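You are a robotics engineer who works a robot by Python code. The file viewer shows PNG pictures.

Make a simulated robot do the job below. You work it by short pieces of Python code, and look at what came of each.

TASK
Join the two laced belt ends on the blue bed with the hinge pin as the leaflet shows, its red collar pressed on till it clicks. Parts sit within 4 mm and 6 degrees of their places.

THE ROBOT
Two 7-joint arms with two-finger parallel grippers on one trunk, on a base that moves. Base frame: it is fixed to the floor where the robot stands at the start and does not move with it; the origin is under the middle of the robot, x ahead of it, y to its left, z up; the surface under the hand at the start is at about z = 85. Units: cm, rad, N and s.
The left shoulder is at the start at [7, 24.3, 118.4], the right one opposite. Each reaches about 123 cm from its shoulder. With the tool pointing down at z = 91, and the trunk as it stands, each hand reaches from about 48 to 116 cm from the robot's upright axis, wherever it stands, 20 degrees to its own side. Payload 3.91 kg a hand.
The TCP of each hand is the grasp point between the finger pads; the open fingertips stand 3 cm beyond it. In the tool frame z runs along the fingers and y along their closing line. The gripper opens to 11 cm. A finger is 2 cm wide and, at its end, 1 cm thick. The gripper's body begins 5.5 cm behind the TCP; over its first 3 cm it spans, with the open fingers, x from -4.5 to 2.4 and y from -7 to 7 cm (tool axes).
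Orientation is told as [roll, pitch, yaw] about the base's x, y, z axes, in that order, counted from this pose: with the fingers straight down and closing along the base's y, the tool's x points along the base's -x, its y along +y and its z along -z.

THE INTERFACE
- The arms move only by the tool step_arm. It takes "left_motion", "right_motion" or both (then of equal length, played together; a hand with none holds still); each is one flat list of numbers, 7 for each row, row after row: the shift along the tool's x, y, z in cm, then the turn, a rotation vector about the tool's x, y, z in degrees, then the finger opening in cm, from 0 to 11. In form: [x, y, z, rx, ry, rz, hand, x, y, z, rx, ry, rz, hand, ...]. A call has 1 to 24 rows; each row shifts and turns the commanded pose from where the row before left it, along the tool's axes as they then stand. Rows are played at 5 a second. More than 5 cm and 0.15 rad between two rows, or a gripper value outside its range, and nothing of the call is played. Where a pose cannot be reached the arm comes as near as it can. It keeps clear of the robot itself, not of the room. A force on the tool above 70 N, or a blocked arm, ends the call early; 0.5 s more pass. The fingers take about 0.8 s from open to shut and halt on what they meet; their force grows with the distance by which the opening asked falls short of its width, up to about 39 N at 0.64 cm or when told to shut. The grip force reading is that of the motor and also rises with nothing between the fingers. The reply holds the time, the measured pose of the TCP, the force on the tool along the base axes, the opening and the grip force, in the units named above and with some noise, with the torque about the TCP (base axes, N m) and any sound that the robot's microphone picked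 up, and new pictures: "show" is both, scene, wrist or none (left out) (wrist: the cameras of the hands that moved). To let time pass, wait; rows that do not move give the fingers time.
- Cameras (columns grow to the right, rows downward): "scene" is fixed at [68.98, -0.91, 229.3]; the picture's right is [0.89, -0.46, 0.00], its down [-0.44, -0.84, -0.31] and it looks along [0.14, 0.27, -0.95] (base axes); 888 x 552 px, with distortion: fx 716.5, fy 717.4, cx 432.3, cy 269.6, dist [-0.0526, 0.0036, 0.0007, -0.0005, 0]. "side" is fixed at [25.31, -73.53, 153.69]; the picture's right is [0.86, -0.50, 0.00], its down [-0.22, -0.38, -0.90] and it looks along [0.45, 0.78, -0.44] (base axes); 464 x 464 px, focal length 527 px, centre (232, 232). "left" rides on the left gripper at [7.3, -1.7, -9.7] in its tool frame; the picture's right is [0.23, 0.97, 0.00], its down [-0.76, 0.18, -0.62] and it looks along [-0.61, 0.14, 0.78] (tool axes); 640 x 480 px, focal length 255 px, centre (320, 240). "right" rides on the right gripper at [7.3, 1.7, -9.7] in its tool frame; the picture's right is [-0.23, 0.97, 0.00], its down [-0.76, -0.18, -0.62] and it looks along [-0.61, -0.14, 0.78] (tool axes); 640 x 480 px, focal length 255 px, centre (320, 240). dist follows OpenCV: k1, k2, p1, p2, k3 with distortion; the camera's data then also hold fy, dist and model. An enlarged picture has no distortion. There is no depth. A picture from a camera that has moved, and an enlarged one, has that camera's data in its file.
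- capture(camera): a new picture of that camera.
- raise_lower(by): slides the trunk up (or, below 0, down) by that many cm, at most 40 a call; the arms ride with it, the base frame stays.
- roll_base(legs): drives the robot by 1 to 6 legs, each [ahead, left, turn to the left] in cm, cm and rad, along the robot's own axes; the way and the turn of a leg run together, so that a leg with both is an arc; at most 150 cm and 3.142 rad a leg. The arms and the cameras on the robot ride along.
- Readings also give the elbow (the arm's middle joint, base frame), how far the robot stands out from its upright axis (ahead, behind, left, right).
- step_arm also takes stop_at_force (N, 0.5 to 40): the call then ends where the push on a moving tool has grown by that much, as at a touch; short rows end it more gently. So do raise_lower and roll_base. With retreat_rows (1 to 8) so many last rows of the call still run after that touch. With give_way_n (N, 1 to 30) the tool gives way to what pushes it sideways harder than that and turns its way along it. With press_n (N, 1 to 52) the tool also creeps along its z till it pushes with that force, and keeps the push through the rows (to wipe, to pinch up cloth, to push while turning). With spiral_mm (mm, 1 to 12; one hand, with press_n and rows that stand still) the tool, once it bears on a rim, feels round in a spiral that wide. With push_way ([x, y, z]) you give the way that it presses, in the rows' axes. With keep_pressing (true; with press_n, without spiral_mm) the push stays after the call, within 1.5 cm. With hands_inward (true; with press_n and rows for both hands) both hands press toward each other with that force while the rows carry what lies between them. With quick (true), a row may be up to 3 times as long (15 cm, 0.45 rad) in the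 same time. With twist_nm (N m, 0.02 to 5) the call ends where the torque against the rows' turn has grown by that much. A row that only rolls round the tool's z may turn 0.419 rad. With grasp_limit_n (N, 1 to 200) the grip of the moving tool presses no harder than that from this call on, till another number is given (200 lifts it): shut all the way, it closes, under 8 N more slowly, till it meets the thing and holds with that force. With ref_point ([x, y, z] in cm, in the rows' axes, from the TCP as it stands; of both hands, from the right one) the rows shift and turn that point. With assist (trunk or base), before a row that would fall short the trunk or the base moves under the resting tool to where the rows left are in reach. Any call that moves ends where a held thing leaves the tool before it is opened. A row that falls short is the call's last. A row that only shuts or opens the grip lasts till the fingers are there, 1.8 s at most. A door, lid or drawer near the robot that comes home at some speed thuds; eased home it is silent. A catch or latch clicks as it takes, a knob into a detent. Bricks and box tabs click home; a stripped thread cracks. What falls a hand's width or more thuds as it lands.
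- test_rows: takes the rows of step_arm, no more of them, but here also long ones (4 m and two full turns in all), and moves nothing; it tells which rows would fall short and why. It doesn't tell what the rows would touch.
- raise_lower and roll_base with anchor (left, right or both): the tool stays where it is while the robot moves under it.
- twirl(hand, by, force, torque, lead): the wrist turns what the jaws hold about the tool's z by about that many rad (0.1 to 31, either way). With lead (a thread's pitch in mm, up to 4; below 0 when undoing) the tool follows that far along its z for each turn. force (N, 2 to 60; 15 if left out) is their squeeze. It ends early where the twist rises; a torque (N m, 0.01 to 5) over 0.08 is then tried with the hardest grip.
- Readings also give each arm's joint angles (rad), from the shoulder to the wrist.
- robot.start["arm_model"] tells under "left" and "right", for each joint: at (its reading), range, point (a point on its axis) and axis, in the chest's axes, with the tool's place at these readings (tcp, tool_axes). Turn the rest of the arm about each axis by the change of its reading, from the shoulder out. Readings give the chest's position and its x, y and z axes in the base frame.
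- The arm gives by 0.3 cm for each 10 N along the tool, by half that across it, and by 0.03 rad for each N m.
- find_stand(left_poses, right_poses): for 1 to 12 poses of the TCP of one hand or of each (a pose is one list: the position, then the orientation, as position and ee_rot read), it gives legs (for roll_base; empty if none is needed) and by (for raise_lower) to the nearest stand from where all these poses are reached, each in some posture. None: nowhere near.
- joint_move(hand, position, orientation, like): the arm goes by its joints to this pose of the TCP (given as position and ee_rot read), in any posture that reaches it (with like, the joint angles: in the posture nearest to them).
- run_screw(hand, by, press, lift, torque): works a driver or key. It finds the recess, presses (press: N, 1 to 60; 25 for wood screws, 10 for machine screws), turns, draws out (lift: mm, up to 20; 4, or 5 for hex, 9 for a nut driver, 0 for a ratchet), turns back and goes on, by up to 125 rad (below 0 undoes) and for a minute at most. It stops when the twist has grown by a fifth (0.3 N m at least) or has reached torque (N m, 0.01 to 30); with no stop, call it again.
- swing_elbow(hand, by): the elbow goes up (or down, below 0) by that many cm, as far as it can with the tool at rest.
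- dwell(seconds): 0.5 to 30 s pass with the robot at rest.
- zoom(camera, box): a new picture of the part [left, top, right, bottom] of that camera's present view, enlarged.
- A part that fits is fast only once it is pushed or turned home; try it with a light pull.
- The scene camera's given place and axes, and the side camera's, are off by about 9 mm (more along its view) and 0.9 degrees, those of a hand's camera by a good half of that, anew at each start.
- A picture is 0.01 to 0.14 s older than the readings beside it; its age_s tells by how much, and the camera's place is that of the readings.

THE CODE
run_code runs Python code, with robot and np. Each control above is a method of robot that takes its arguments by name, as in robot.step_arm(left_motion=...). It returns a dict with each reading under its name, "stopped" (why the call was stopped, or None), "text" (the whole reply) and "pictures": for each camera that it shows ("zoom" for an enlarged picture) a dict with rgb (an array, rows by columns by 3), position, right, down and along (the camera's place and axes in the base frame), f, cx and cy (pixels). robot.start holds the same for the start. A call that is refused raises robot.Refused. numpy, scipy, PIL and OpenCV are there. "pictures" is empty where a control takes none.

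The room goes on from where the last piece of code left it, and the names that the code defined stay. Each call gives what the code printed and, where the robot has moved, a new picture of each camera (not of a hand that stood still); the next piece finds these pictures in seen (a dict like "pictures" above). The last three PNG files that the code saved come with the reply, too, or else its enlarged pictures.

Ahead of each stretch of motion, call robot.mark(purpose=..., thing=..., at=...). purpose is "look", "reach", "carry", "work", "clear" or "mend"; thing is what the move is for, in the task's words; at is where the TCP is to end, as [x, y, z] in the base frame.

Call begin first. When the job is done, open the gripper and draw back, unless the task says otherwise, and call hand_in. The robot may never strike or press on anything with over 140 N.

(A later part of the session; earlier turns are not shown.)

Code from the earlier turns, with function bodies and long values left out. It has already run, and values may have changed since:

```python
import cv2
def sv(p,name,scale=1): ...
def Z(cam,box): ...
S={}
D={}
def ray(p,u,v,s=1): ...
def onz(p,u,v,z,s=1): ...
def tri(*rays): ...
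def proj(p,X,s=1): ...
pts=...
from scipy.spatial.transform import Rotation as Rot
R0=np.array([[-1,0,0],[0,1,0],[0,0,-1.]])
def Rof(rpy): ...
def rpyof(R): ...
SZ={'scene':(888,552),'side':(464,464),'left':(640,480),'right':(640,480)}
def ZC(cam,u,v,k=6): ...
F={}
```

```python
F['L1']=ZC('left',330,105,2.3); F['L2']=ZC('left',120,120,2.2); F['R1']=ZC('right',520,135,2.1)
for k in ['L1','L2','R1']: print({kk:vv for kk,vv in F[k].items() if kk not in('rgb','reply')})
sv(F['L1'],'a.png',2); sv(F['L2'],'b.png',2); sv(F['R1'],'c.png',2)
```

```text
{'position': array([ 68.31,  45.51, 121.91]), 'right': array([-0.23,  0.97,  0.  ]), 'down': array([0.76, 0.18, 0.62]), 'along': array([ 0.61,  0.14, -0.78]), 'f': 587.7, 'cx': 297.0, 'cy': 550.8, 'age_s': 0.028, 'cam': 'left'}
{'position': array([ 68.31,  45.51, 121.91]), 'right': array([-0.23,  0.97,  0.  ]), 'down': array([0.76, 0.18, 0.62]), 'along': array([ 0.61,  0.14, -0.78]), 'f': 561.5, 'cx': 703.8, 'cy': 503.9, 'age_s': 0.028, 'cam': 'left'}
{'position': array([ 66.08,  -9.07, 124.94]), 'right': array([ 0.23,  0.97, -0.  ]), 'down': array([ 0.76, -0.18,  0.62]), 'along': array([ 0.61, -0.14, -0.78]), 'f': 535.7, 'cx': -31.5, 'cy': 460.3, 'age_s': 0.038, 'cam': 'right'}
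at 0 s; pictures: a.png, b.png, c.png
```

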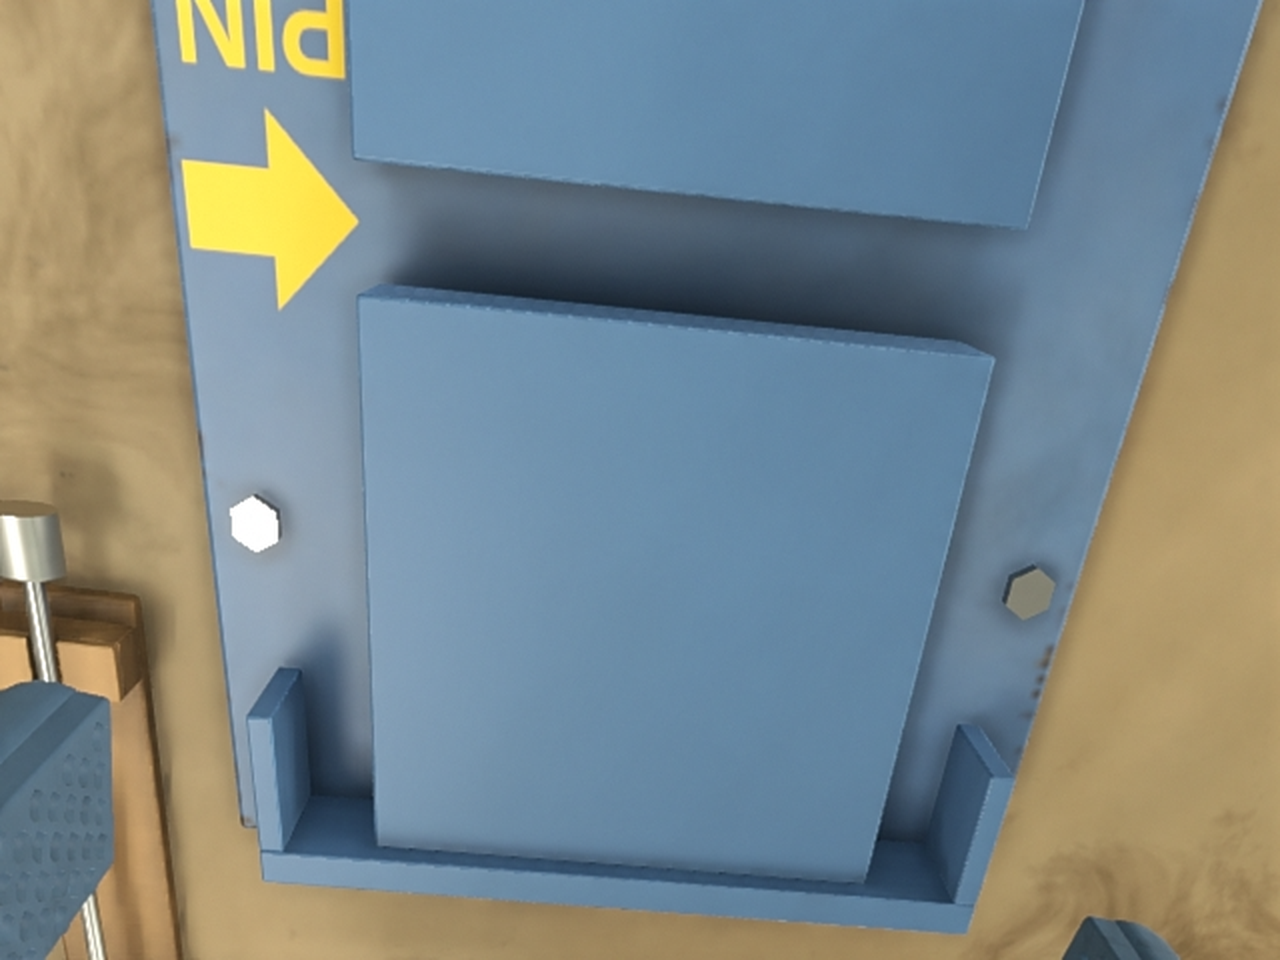

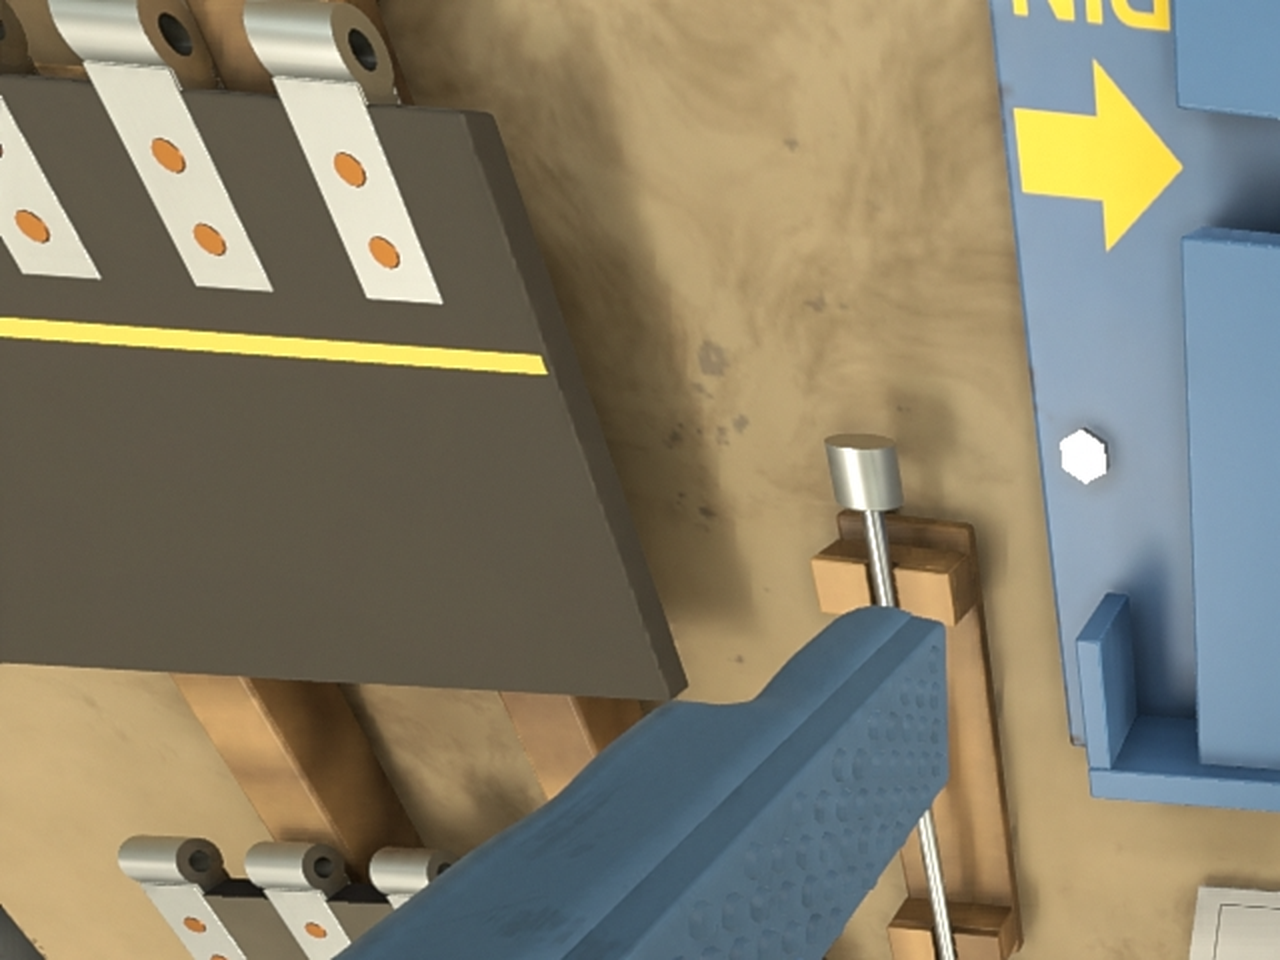

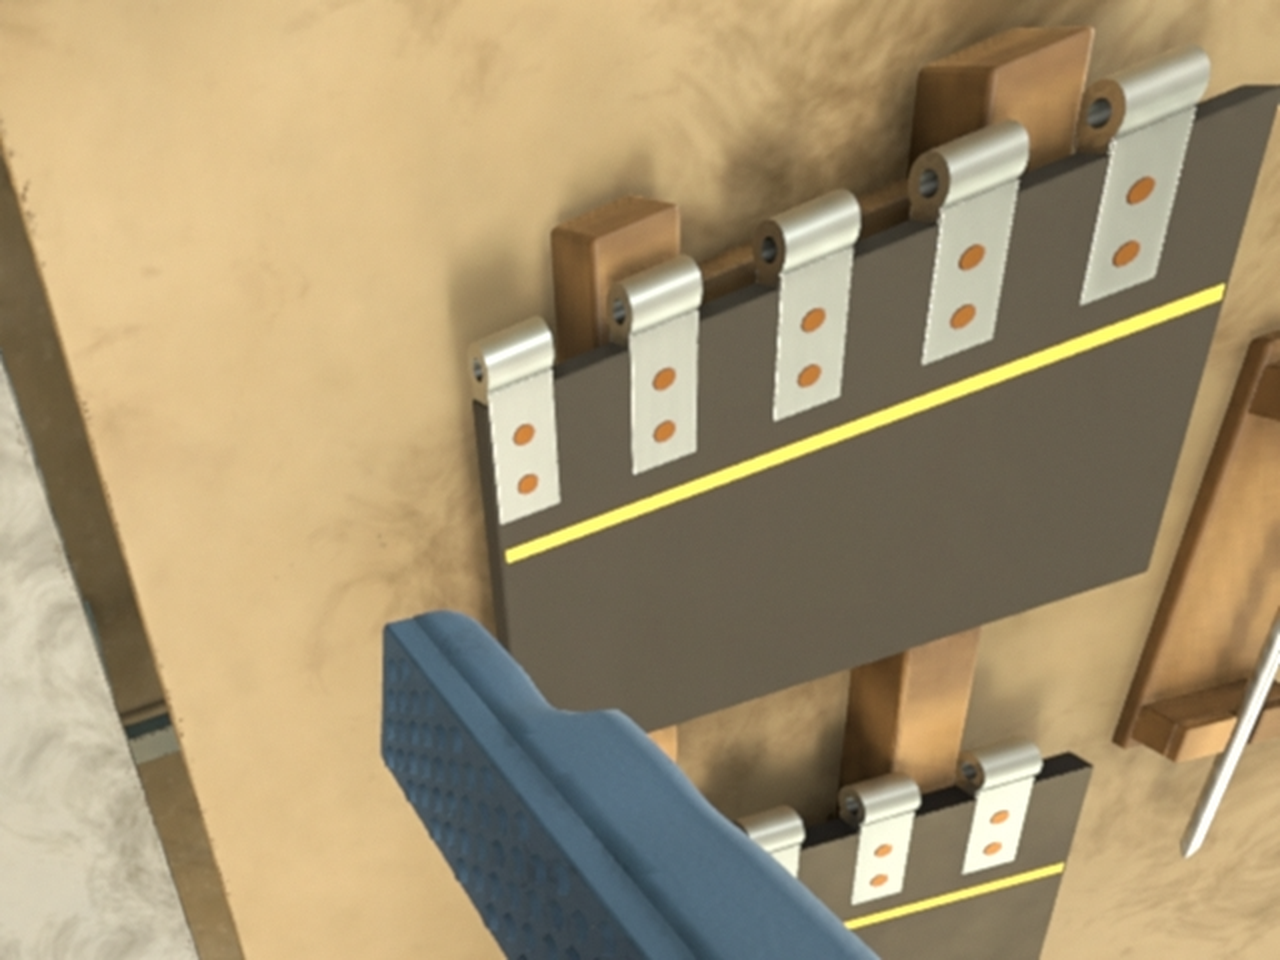

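```python
def mosaic(ps,name,cols=2,s=1):
    ims=[np.asarray(p['rgb']).astype(np.uint8) for p in ps]
    h=max(i.shape[0] for i in ims);w=max(i.shape[1] for i in ims)
    rows=(len(ims)+cols-1)//cols
    M=np.zeros((rows*h,cols*w,3),np.uint8)
    for k,i in enumerate(ims): M[(k//cols)*h:(k//cols)*h+i.shape[0],(k%cols)*w:(k%cols)*w+i.shape[1]]=i
    sv({'rgb':M},name,s)
F['Lf1']=ZC('left',205,170);F['Lf2']=ZC('left',428,218);F['Rf1']=ZC('right',230,228);F['Rf2']=ZC('right',437,187)
mosaic([F[k] for k in ['Lf1','Lf2','Rf1','Rf2']],'a.png')
F['Ls1']=ZC('left',152,293,3.5);F['Ls2']=ZC('left',515,346,3.5);F['Rs1']=ZC('right',175,346,3.5);F['Rs2']=ZC('right',470,309,3.5)
mosaic([F[k] for k in ['Ls1','Ls2','Rs1','Rs2']],'b.png')
F['sr']=ZC('scene',485,510); sv(F['sr'],'c.png',1.5)
```

```text
at 0 s; pictures: a.png, b.png, c.png
```

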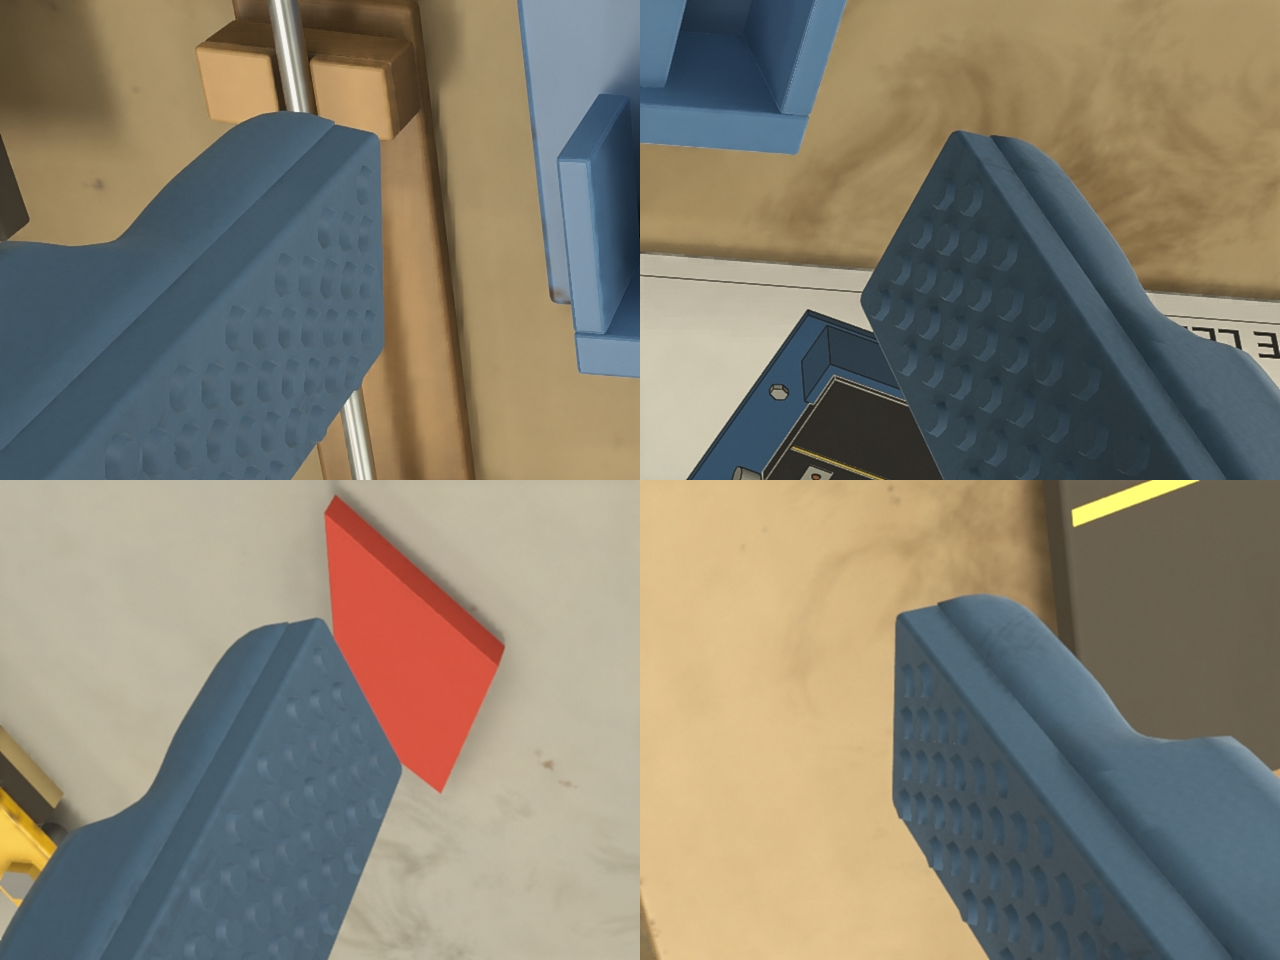

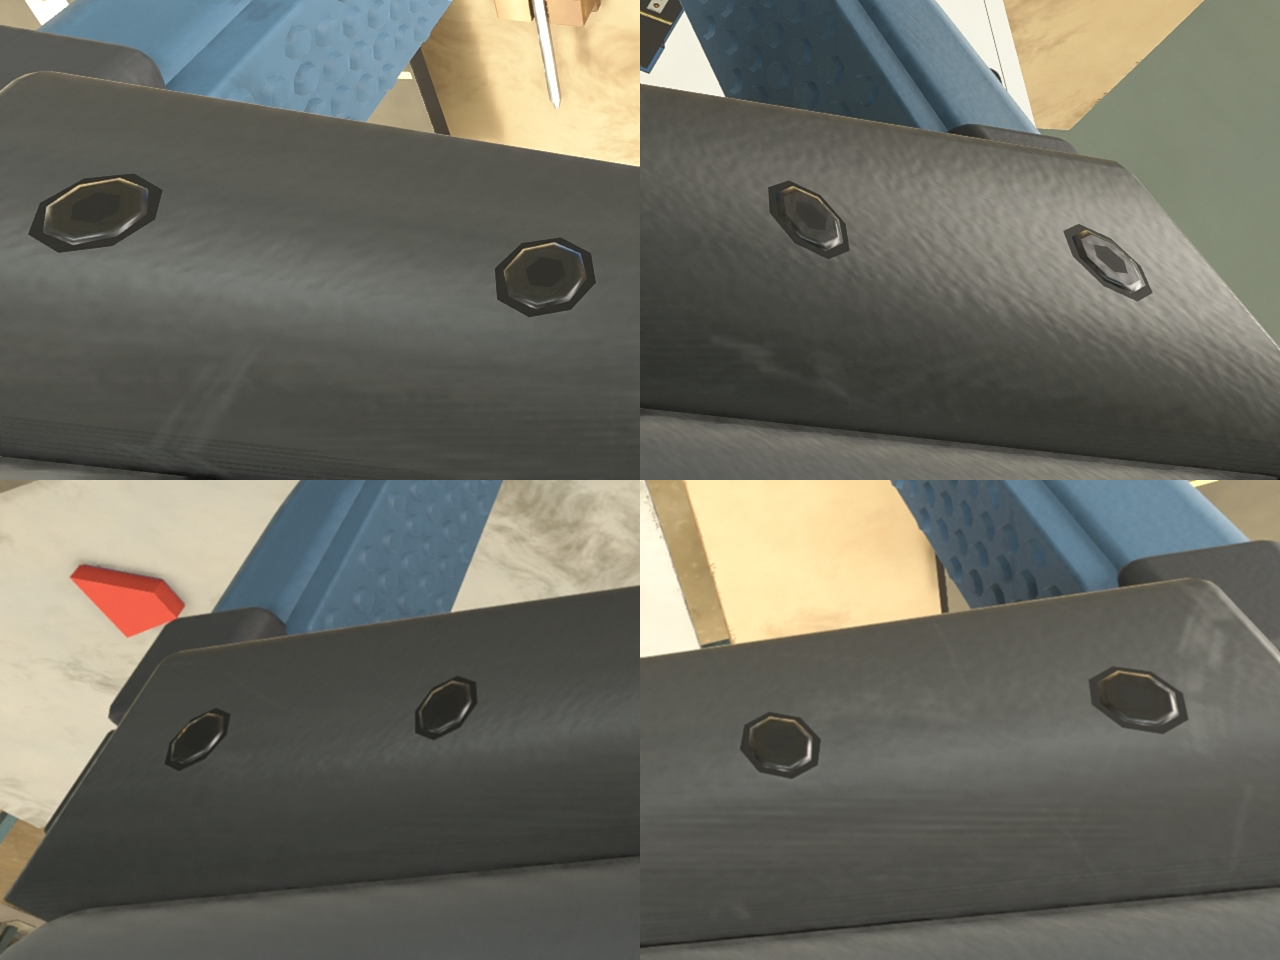

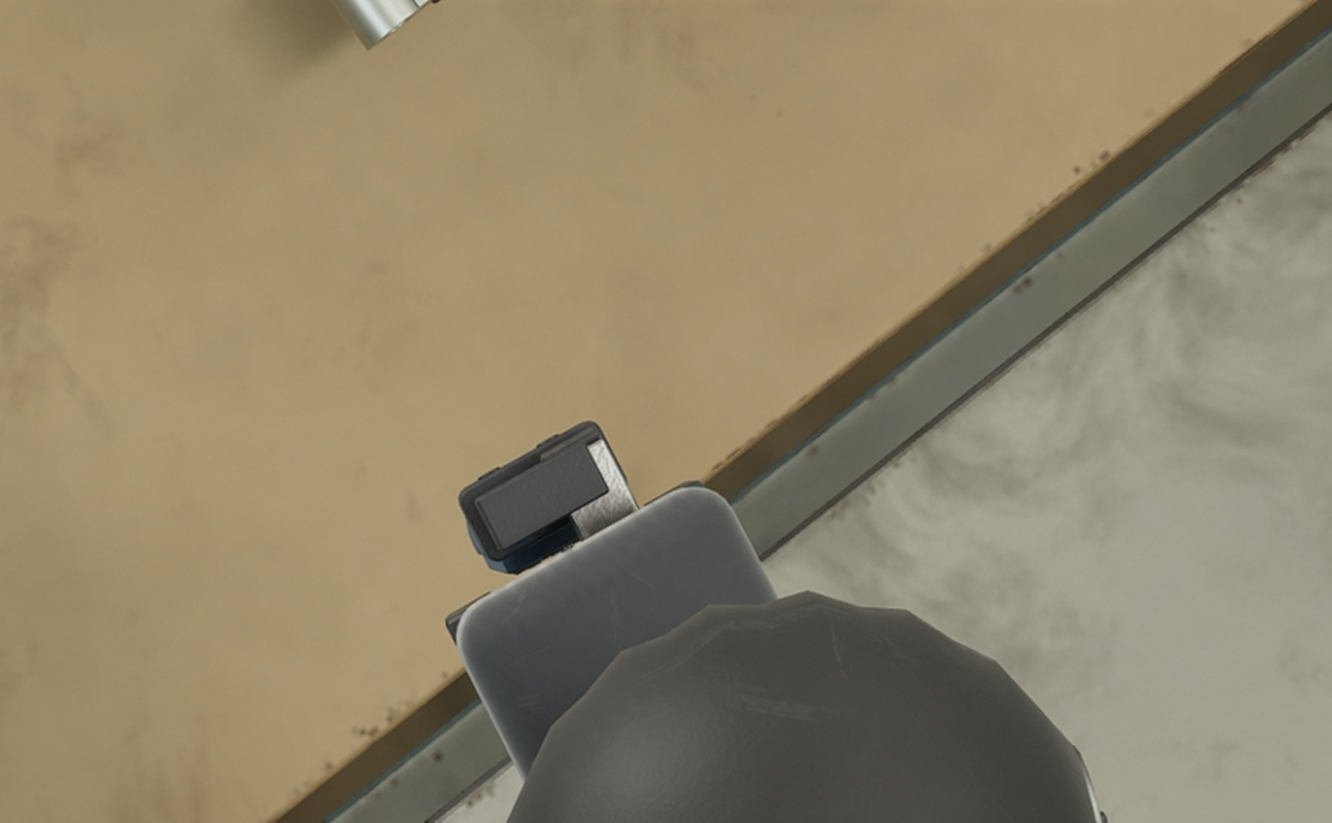

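```python
np.set_printoptions(precision=3,suppress=True,linewidth=150)
r=robot.capture(camera='left'); print(r['text']); print({k:v for k,v in r['pictures']['left'].items() if k!='rgb'})
r=robot.capture(camera='right'); print(r['text']); print({k:v for k,v in r['pictures']['right'].items() if k!='rgb'})
def rivets(p,minA=15):
    im=np.asarray(p['rgb']).astype(np.uint8)
    hsv=cv2.cvtColor(im,cv2.COLOR_RGB2HSV)
    m=((hsv[...,0]>=6)&(hsv[...,0]<=20)&(hsv[...,1]>100)&(hsv[...,2]>110)).astype(np.uint8)
    n,lab,st,cen=cv2.connectedComponentsWithStats(m)
    out=[]
    for i in range(1,n):
        x,y,w,h,a=st[i]
        if a<minA or a>20000 or a/(w*h)<0.55 or x==0 or y==0 or x+w==im.shape[1] or y+h==im.shape[0]: continue
        mm=(lab==i).astype(np.uint8); k=max(2,int(min(w,h)*0.2))
        ring=cv2.dilate(mm,np.ones((2*k+5,2*k+5),np.uint8))-cv2.dilate(mm,np.ones((2*k+1,2*k+1),np.uint8))
        if np.median(hsv[...,1][ring>0])<60 and np.median(hsv[...,2][ring>0])>110: out.append(cen[i])
    return np.array(out)
F['sA']=ZC('scene',440,415,5); F['sB']=ZC('scene',525,348,5); F['dA']=ZC('side',250,290,5); F['dB']=ZC('side',300,255)
F['RA']=ZC('right',535,90,3); F['RB']=ZC('right',560,215); F['LA']=ZC('left',60,55,5); F['LB']=ZC('left',65,205)
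for k in ['sA','sB','dA','dB','RA','RB','LA','LB']:
    c=rivets(F[k]); print(k,len(c),[tuple(np.round(onz(F[k],*x,89.3)[:2],1).tolist()) for x in c])
F['b1']=ZC('scene',285,298); F['b2']=ZC('scene',320,345); F['b3']=ZC('scene',385,300)
sv(F['b1'],'a.png',1.5);sv(F['b2'],'b.png',1.5);sv(F['b3'],'c.png',1.5)
```

```text
taken
{'position': array([ 68.31,  45.51, 121.91]), 'right': array([-0.229,  0.974,  0.001]), 'down': array([0.762, 0.179, 0.622]), 'along': array([ 0.606,  0.142, -0.783]), 'f': 255.3, 'cx': 320.0, 'cy': 240.0, 'age_s': 0.028}
taken
{'position': array([ 66.08,  -9.07, 124.94]), 'right': array([ 0.226,  0.974, -0.   ]), 'down': array([ 0.763, -0.176,  0.622]), 'along': array([ 0.606, -0.141, -0.783]), 'f': 255.3, 'cx': 320.0, 'cy': 240.0, 'age_s': 0.038}
sA 10 [(76.9, 20.7), (75.4, 20.4), (77.6, 16.8), (76.0, 16.5), (78.3, 12.8), (76.7, 12.6), (79.0, 8.9), (77.4, 8.6), (79.7, 5.0), (78.1, 4.7)]
sB 10 [(98.5, 24.4), (96.9, 24.1), (99.2, 20.4), (97.6, 20.2), (99.9, 16.5), (98.3, 16.3), (100.6, 12.6), (99.0, 12.3), (101.3, 8.7), (99.7, 8.4)]
dA 12 [(101.4, 24.7), (99.8, 24.5), (79.5, 21.2), (77.9, 21.0), (80.2, 17.3), (78.6, 17.1), (80.9, 13.5), (79.3, 13.3), (81.6, 9.7), (80.0, 9.4), (82.2, 5.8), (80.6, 5.5)]
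dB 7 [(101.4, 24.7), (99.8, 24.5), (102.1, 20.9), (100.5, 20.6), (102.7, 17.1), (101.2, 16.8), (101.9, 12.8)]
RA 10 [(76.1, 22.6), (77.7, 22.9), (76.8, 18.7), (78.4, 18.9), (77.5, 14.7), (79.1, 15.0), (78.2, 10.7), (79.8, 11.0), (78.9, 6.7), (80.5, 7.0)]
RB 4 [(98.1, 26.6), (99.7, 26.8), (98.8, 22.6), (100.4, 22.9)]
LA 5 [(75.6, 17.8), (74.9, 21.8), (77.8, 14.0), (77.2, 18.0), (76.5, 22.0)]
LB 3 [(99.6, 9.2), (98.9, 13.3), (101.2, 9.5)]
at 0 s; pictures: a.png, b.png, c.png
```

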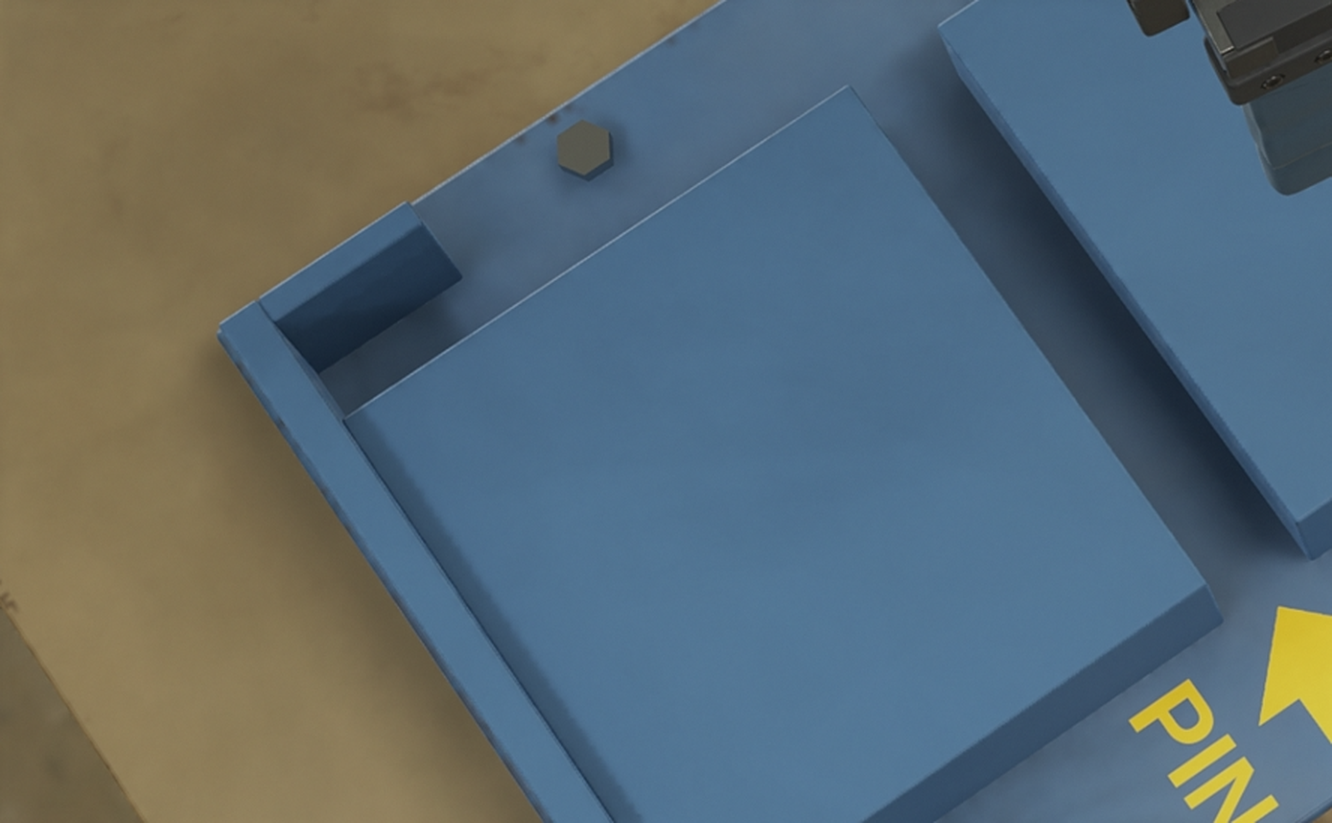

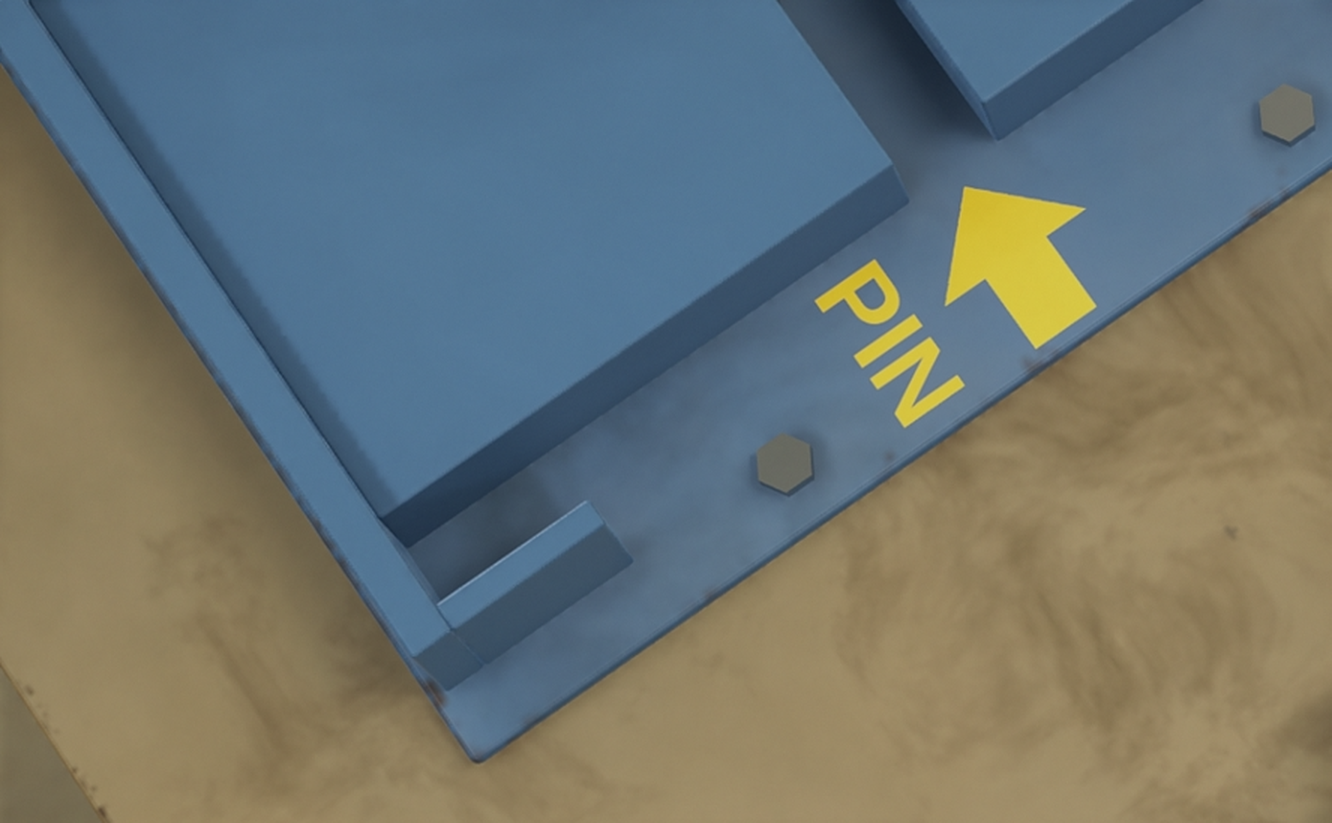

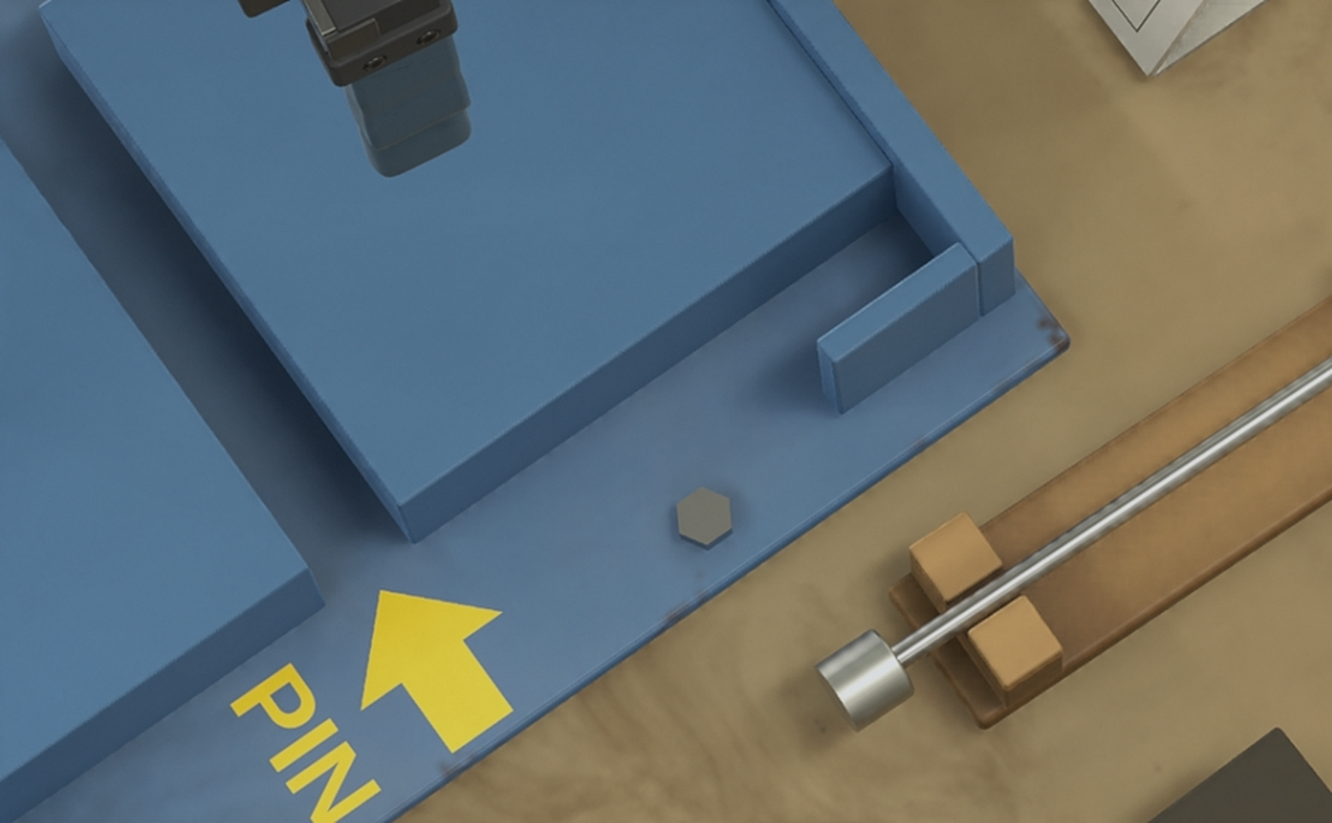

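```python
from scipy.optimize import least_squares
P={};PR={}
def par(n,v,s=None):
    P[n]=np.atleast_1d(np.array(v,float)).copy()
    if s is not None: PR[n]=(P[n].copy(),np.broadcast_to(np.array(s,float),P[n].shape).copy())
def ortho(M):
    U,_,V=np.linalg.svd(M); return U@V
def camR(p): return ortho(np.stack([p['right'],p['down'],p['along']],1))
st0=robot.start
NOM={'scene':(np.array(F['b1']['position']),camR(F['b1'])),'side':(np.array(F['dA']['position']),camR(F['dA'])),
 'left':(np.array([7.3,-1.7,-9.7]),Rof(st0['left_ee_rot']).T@camR(F['L1'])),'right':(np.array([7.3,1.7,-9.7]),Rof(st0['right_ee_rot']).T@camR(F['R1']))}
for c in ['scene','side']: par('c_'+c,np.zeros(6),[.6,.6,1.0,.01,.01,.01])
for c in ['left','right']: par('c_'+c,np.zeros(6),[.3,.3,.5,.006,.006,.006])
ST={}
def station(name,hand,rep):
    ST[name]=(np.array(rep[hand+'_position'],float),Rof(rep[hand+'_ee_rot']),rep[hand+'_width'])
    par('s_'+name,np.zeros(6),[.08,.08,.08,.002,.002,.002])
def rv(x): return cv2.Rodrigues(np.asarray(x,float))[0]
def tool(name):
    t,R,w=ST[name]; d=P['s_'+name]; return t+d[:3],R@rv(d[3:])
def campose(cam,stn=None):
    t,R=NOM[cam]; d=P['c_'+cam]; t=t+R@d[:3]; R=R@rv(d[3:])
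    if cam in('left','right'):
        T,Q=tool(stn) if isinstance(stn,str) else stn
        return T+Q@t,Q@R
    return t,R
def fix(p,cam=None,stn=None):
    t,R=campose(cam or p['cam'],stn if stn is not None else p.get('stn')); q=dict(p); q.update(position=t,right=R[:,0],down=R[:,1],along=R[:,2]); return q
station('L0','left',st0); station('R0','right',st0)
for k in F:
    if F[k]['cam']=='left':F[k]['stn']='L0'
    if F[k]['cam']=='right':F[k]['stn']='R0'
for k in S:S[k]['cam']='scene'
for k in D:D[k]['cam']='side'
def Rz(a): c,s=np.cos(a),np.sin(a); return np.array([[c,-s,0],[s,c,0],[0,0,1]])
par('bed',[70.8,45.2,88.5,0.15]) # x,y,z(block top),yaw
def BED(u,v,z): b=P['bed']; return b[:3]+Rz(b[3])@np.array([u,v,z])
for n,v in dict(gap=1.25,bw=7.25,wi=14.8,wo=15.8,gi=9.9,go=10.5,gs=11,zw=.9,zp=-3,zb=-2.6,bu=7,bv=11,at=-7.7,aw=2,av=-9.7,ab=-11.7,aw2=.9).items(): par(n,v)
g=lambda n:P[n][0]
par('A',[74,13,89.3,.17]);par('B',[96,17,89.3,.17]) # origin: belt front edge middle, top face
def BEL(n,u,v,z): b=P[n]; return np.array([b[0],b[1],P['A'][2] if n=='B' else b[2]])+Rz(b[3])@np.array([u,v,z])
PR['B']=(P['B'].copy(),np.array([50,50,1,5.]))
for n,v in dict(r1=1.4,r2=3.0,pit=4,v0=-9,L=14,hw=9.9,zr=.1).items(): par(n,v)
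def RIV(n,i,j): return BEL(n,g('r2') if j else g('r1'),g('v0')+i*g('pit'),g('zr'))
par('scr',[2.3,-6.5,4.3,2.3]); par('fw',1.0,.05); par('fz',3.0,.05); par('fy',5.5,.05)
def TL(stn,x,y,z): t,R=tool(stn); return t+R@np.array([x,y,z])
def SCR(stn,i): s=P['scr']; return TL(stn,s[0],[-s[2],-s[3],s[3],s[2]][i],s[1])
def TIP(stn,sx,sy): return TL(stn,sx*g('fw'),sy*g('fy'),g('fz'))
OBS=[]
def ob(p,u,v,s,fn,sig=1.5,tag=''):
    u=(u+.5)/s-.5; v=(v+.5)/s-.5
    OBS.append((p['cam'],p.get('stn'),np.array([(u-p['cx'])/p['f'],(v-p['cy'])/p['f']]),p['f']/sig,fn,tag))
def bedob(p,s,d,sig=1.5):
    for k,(u,v) in d.items():
        kind,su,sw=k
        fn={'bm':lambda su=su,sw=sw:BED(su*g('gap'),sw*g('bw'),0),'be':lambda su=su,sw=sw:BED(su*g('wi'),sw*g('bw'),0),
            'bmb':lambda su=su,sw=sw:BED(su*g('gap'),sw*g('bw'),g('zp')),
            'wo':lambda su=su,sw=sw:BED(su*g('wo'),sw*g('go'),g('zw')),'gi':lambda su=su,sw=sw:BED(su*g('gs'),sw*g('gi'),g('zw')),
            'go':lambda su=su,sw=sw:BED(su*g('gs'),sw*g('go'),g('zw')),'wi':lambda su=su,sw=sw:BED(su*g('wi'),sw*g('gi'),g('zw')),
            'bolt':lambda su=su,sw=sw:BED(su*g('bu'),sw*g('bv'),g('zb')),'at':lambda:BED(0,g('at'),g('zp')),
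            'aw':lambda su=su:BED(su*g('aw'),g('av'),g('zp')),'ab':lambda su=su:BED(su*g('aw2'),g('ab'),g('zp'))}[kind]
        ob(p,u,v,s,fn,sig,str(k))
bedob(F['b1'],1.5,{('bm',-1,1):(849,85),('bm',-1,-1):(1205,583),('bm',1,1):(939,27),('bm',1,-1):(1297,523),('bolt',-1,1):(583,147.5),('wo',-1,1):(217,325),('go',-1,1):(409,201),('gi',-1,1):(425,224),('wi',-1,1):(274,321),('at',0,0):(1278,606)})
bedob(F['b2'],1.5,{('bm',-1,-1):(891,163),('bm',1,-1):(983,103),('bolt',-1,-1):(784.5,461),('bolt',1,-1):(1286,111),('wo',-1,-1):(415,657),('gi',-1,-1):(587,501),('go',-1,-1):(604,526),('wi',-1,-1):(438,604),('at',0,0):(964,186),('aw',-1,0):(944,306),('aw',1,0):(1087,208),('ab',-1,0):(1036,349),('ab',1,0):(1097,307),('bmb',-1,-1):(909,202),('bmb',1,-1):(998,140)})
bedob(F['b3'],1.5,{('be',1,-1):(892,164),('wo',1,-1):(1014,239),('wi',1,-1):(958,242),('gi',1,-1):(817,341),('go',1,-1):(834,364),('bolt',1,-1):(704,515)})
bedob(F['sl'],1.5,{('be',1,1):(840,133),('bm',1,1):(355,456),('bm',-1,1):(263,514),('be',1,-1):(1206,612)})
bedob(F['L1'],2,{('bm',-1,-1):(354,157),('bm',-1,1):(1027,228),('bm',1,-1):(359,295),('bm',1,1):(994,357),('be',1,-1):(377,846),('be',1,1):(866,882),('bolt',1,-1):(254,523.5),('bolt',1,1):(1030.5,593),('at',0,0):(359,220),('aw',-1,0):(265,107),('aw',1,0):(280,311),('ab',-1,0):(181,159),('ab',1,0):(191,248),('wo',1,-1):(263,880),('wo',1,1):(967,933),('bmb',1,-1):(385,284)},1.0)
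bedob(F['Lf1'],1,{('go',1,-1):(558,158),('gi',1,-1):(590,160),('wi',1,-1):(605,334),('wo',1,-1):(578,373)},2)
bedob(F['Lf2'],1,{('wo',1,1):(798-640,154),('wi',1,1):(781-640,113)},2)
bedob(D['bed'],2,{('bm',-1,1):(365,365),('bm',-1,-1):(528,477),('bm',1,1):(410,351),('bm',1,-1):(577,461),('be',1,1):(642,279),('be',1,-1):(817,379),('wo',-1,1):(48,412),('wo',1,1):(624,239),('wo',1,-1):(877,376),('bolt',-1,-1):(463,604),('bolt',1,-1):(725,508),('at',0,0):(563,536),('aw',-1,0):(549,563),('aw',1,0):(623,540),('ab',-1,0):(595,579),('ab',1,0):(628,568),('bmb',1,-1):(579,523)},1.0)
def belob(p,s,n,d,sig=1.0):
    for (a,b),(u,v) in d.items(): ob(p,u,v,s,lambda a=a,b=b:BEL(n,a*g('L'),b*g('hw'),0),sig,n+str((a,b)))
belob(S['belts'],1.5,'A',{(1,1):(491,293),(1,-1):(737,604),(0,1):(272,457)});belob(S['belts'],1.5,'B',{(1,1):(820,48),(1,-1):(1071,341),(0,1):(613,203)})
belob(D['belts'],2,'A',{(1,1):(380,292),(1,-1):(805,522),(0,1):(54,424)});belob(D['belts'],2,'B',{(0,1):(548,222)})
belob(F['L2'],2,'A',{(1,1):(671,700),(0,1):(465,113)},1.5);belob(F['R1'],2,'A',{(1,1):(1148,571)},1.5);belob(F['R1'],2,'B',{(0,1):(1092,766)},1.5)
off={'s':(0,0),'d':(2.6,.5),'R':(.8,2.1),'L':(-.3,1.2)}
ref={n:{} for n in 'AB'}
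for n,k in (('A','sA'),('B','sB')):
    for q,x in enumerate(rivets(F[k])): ref[n][(4-q//2,1-q%2)]=onz(F[k],*x,89.3)[:2]
for k in ['sA','sB','dA','dB','RA','RB','LA','LB']:
    for x in rivets(F[k]):
        w=onz(F[k],*x,89.3)[:2]-off[k[0]]
        dd,n,ij=min((np.linalg.norm(w-v),n,ij) for n in ref for ij,v in ref[n].items())
        if dd<.6: ob(F[k],*x,1,lambda n=n,ij=ij:RIV(n,*ij),0.8 if k[0] in 'sdR' else 1.5,k+str(ij))
for k,stn,ox,oy,sy,a,b in [('Lf1','L0',0,0,-1,(380,133),(384,348)),('Lf2','L0',640,0,1,(955,129),(859,301)),('Rf1','R0',0,480,-1,(323,616),(403,769)),('Rf2','R0',640,480,1,(897,613),(892,806))]:
    ob(F[k],a[0]-ox,a[1]-oy,1,lambda stn=stn,sy=sy:TIP(stn,1,sy),3,k); ob(F[k],b[0]-ox,b[1]-oy,1,lambda stn=stn,sy=sy:TIP(stn,-1,sy),3,k)
for k,stn,ox,oy,i0,a,b in [('Ls1','L0',0,0,0,(96,211),(545,276)),('Ls2','L0',640,0,2,(808,219),(1108,261)),('Rs1','R0',0,480,0,(197,738),(446,707)),('Rs2','R0',640,480,2,(780,744),(1138,699))]:
    ob(F[k],a[0]-ox,a[1]-oy,1,lambda stn=stn,i=i0:SCR(stn,i),2,k); ob(F[k],b[0]-ox,b[1]-oy,1,lambda stn=stn,i=i0+1:SCR(stn,i),2,k)
for i,uv in enumerate([(417,423),(376,400),(281,346),(244,324)]): ob(F['dl'],*uv,2,lambda i=i:SCR('L0',i),1,'dl scr')
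for i,uv in [(1,(556,307)),(2,(407,224)),(3,(350,191))]: ob(F['dr'],*uv,2,lambda i=i:SCR('R0',i),1,'dr scr')
ob(F['dl'],312,722,2,lambda:TIP('L0',1,1),1.5,'dl tip');ob(F['dl'],394,709,2,lambda:TIP('L0',-1,1),1.5,'dl tip')
ob(F['dr'],364,567,2,lambda:TIP('R0',1,1),1.5,'dr tip');ob(F['dr'],438,549,2,lambda:TIP('R0',-1,1),1.5,'dr tip')
par('led',[.8,-5.5,-9]); par('fs',[.6,-7,-4.8])
ob(F['dl'],510,308,2,lambda:TL('L0',*P['led']),1,'led');ob(F['sl'],626,372,1.5,lambda:TL('L0',*P['led']),1,'led')
for sx,a,b in [(1,(553,516),(688,511)),(-1,(602,508),(742,485))]:
    fn=lambda sx=sx:TL('L0',sx*P['fs'][0],*P['fs'][1:]); ob(F['dl'],*a,2,fn,1,'fs');ob(F['sl'],*b,1.5,fn,1.5,'fs')
def solve(names=None,show=True):
    names=names or list(P); sizes=[len(P[n]) for n in names]; idx=np.cumsum([0]+sizes)
    def res(x):
        for n,a,b in zip(names,idx[:-1],idx[1:]): P[n]=x[a:b].copy()
        cp={};out=[]
        for cam,stn,uv,w,fn,tag in OBS:
            if (cam,stn) not in cp: cp[cam,stn]=campose(cam,stn)
            t,R=cp[cam,stn]; X=(fn()-t)@R; out.append((X[:2]/X[2]-uv)*w)
        for n,(v,s) in PR.items(): out.append((P[n]-v)/s)
        return np.concatenate(out)
    r=least_squares(res,np.concatenate([P[n] for n in names]),x_scale='jac')
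    r=least_squares(res,r.x,x_scale='jac',loss='soft_l1',f_scale=2,max_nfev=15); e=res(r.x)
    sd=np.sqrt(np.diag(np.linalg.pinv(r.jac.T@r.jac,rcond=1e-14)))
    print('rms',np.sqrt(np.mean(e**2)))
    if show:
        for n,a,b in zip(names,idx[:-1],idx[1:]):
            if show is True or n in show: print(n,P[n],'+-',sd[a:b])
    for i,o in enumerate(OBS):
        if np.linalg.norm(e[2*i:2*i+2])>2.5: print('bad',o[0],o[1],o[5],e[2*i:2*i+2])
np.set_printoptions(precision=4,suppress=True,linewidth=170)
solve()
```

```text
rms 0.6015790881495519
c_scene [ 0.2892  0.5135 -0.0453  0.0141 -0.003   0.0055] +- [0.1836 0.3196 0.2621 0.0022 0.0014 0.0015]
c_side [-0.3863  0.735   0.1192  0.0049 -0.0146  0.0044] +- [0.1724 0.1569 0.2476 0.0012 0.0014 0.0011]
c_left [-0.0885  0.4918  1.0027  0.0067 -0.0046 -0.0029] +- [0.0193 0.0401 0.0694 0.0019 0.0016 0.0012]
c_right [-0.1973 -0.0706 -0.1408  0.0007 -0.0132 -0.0005] +- [0.0188 0.041  0.0736 0.0018 0.0016 0.0013]
s_L0 [ 0.0047  0.0022  0.1533 -0.0054  0.0017 -0.0013] +- [0.0693 0.078  0.0955 0.002  0.0017 0.0016]
s_R0 [ 0.0023  0.0076 -0.124  -0.005   0.0003  0.001 ] +- [0.0682 0.0772 0.0904 0.0017 0.0017 0.0016]
bed [70.4269 47.8636 89.1216  0.1483] +- [0.0768 0.0916 0.13   0.0016]
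gap [1.2382] +- [0.012]
bw [7.4345] +- [0.0204]
wi [14.973] +- [0.0359]
wo [16.0189] +- [0.0406]
gi [10.0716] +- [0.0283]
go [10.7563] +- [0.029]
gs [11.0037] +- [0.0291]
zw [0.8182] +- [0.0437]
zp [-3.2758] +- [0.052]
zb [-2.8461] +- [0.0604]
bu [6.9702] +- [0.0259]
bv [10.9734] +- [0.0323]
at [-7.901] +- [0.0358]
aw [1.9824] +- [0.0215]
av [-9.9863] +- [0.0342]
ab [-12.0739] +- [0.0366]
aw2 [0.8564] +- [0.021]
A [75.808  14.7971 89.2034  0.1667] +- [0.0726 0.0719 0.1258 0.0017]
B [97.4677 18.3812 89.3     0.1677] +- [0.0911 0.0804 1.     0.0019]
r1 [1.2001] +- [0.033]
r2 [2.7943] +- [0.0334]
pit [3.9872] +- [0.0087]
v0 [-8.9744] +- [0.0337]
L [13.9637] +- [0.0532]
hw [9.9145] +- [0.0323]
zr [0.197] +- [0.0379]
scr [ 2.3562 -6.4131  4.5443  2.4915] +- [0.0316 0.066  0.0304 0.0177]
fw [0.9754] +- [0.0109]
fz [2.996] +- [0.0494]
fy [5.5598] +- [0.0256]
led [ 0.6114 -5.4869 -8.7734] +- [0.0355 0.0926 0.0816]
fs [ 0.5512 -6.9656 -4.8311] +- [0.0218 0.0792 0.0724]
bad left L0 ('bmb', 1, -1) [-2.6732  0.7382]
at 0 s; pictures: none, as the robot has not moved
```

```python
def ZW(cam,X,k=6,stn=None):
    t,R=campose(cam,stn); x=(np.asarray(X,float)-t)@R; x=x[:2]/x[2]
    if cam=='scene':
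        r2=x@x; x=x*(1-0.0526*r2); u,v=432.3+716.5*x[0],269.6+717.4*x[1]
    elif cam=='side': u,v=232+527.1*x
    else: u,v=320+255.3*x[0],240+255.3*x[1]
    p=ZC(cam,u,v,k); p['stn']=stn; return fix(p)
G={}
G['kd']=ZW('side',BEL('A',-1,-5,-1),10); sv(G['kd'],'a.png',2)
G['kl']=ZW('left',BEL('A',0,5,-1),6,'L0'); G['kr']=ZW('right',BEL('A',0,1,-1),6,'R0'); G['ks']=ZW('scene',BEL('A',0,0,0),6)
mosaic([G['kl'],G['kr']],'b.png'); sv(G['ks'],'c.png',1.5)
```

```text
at 0 s; pictures: a.png, b.png, c.png
```

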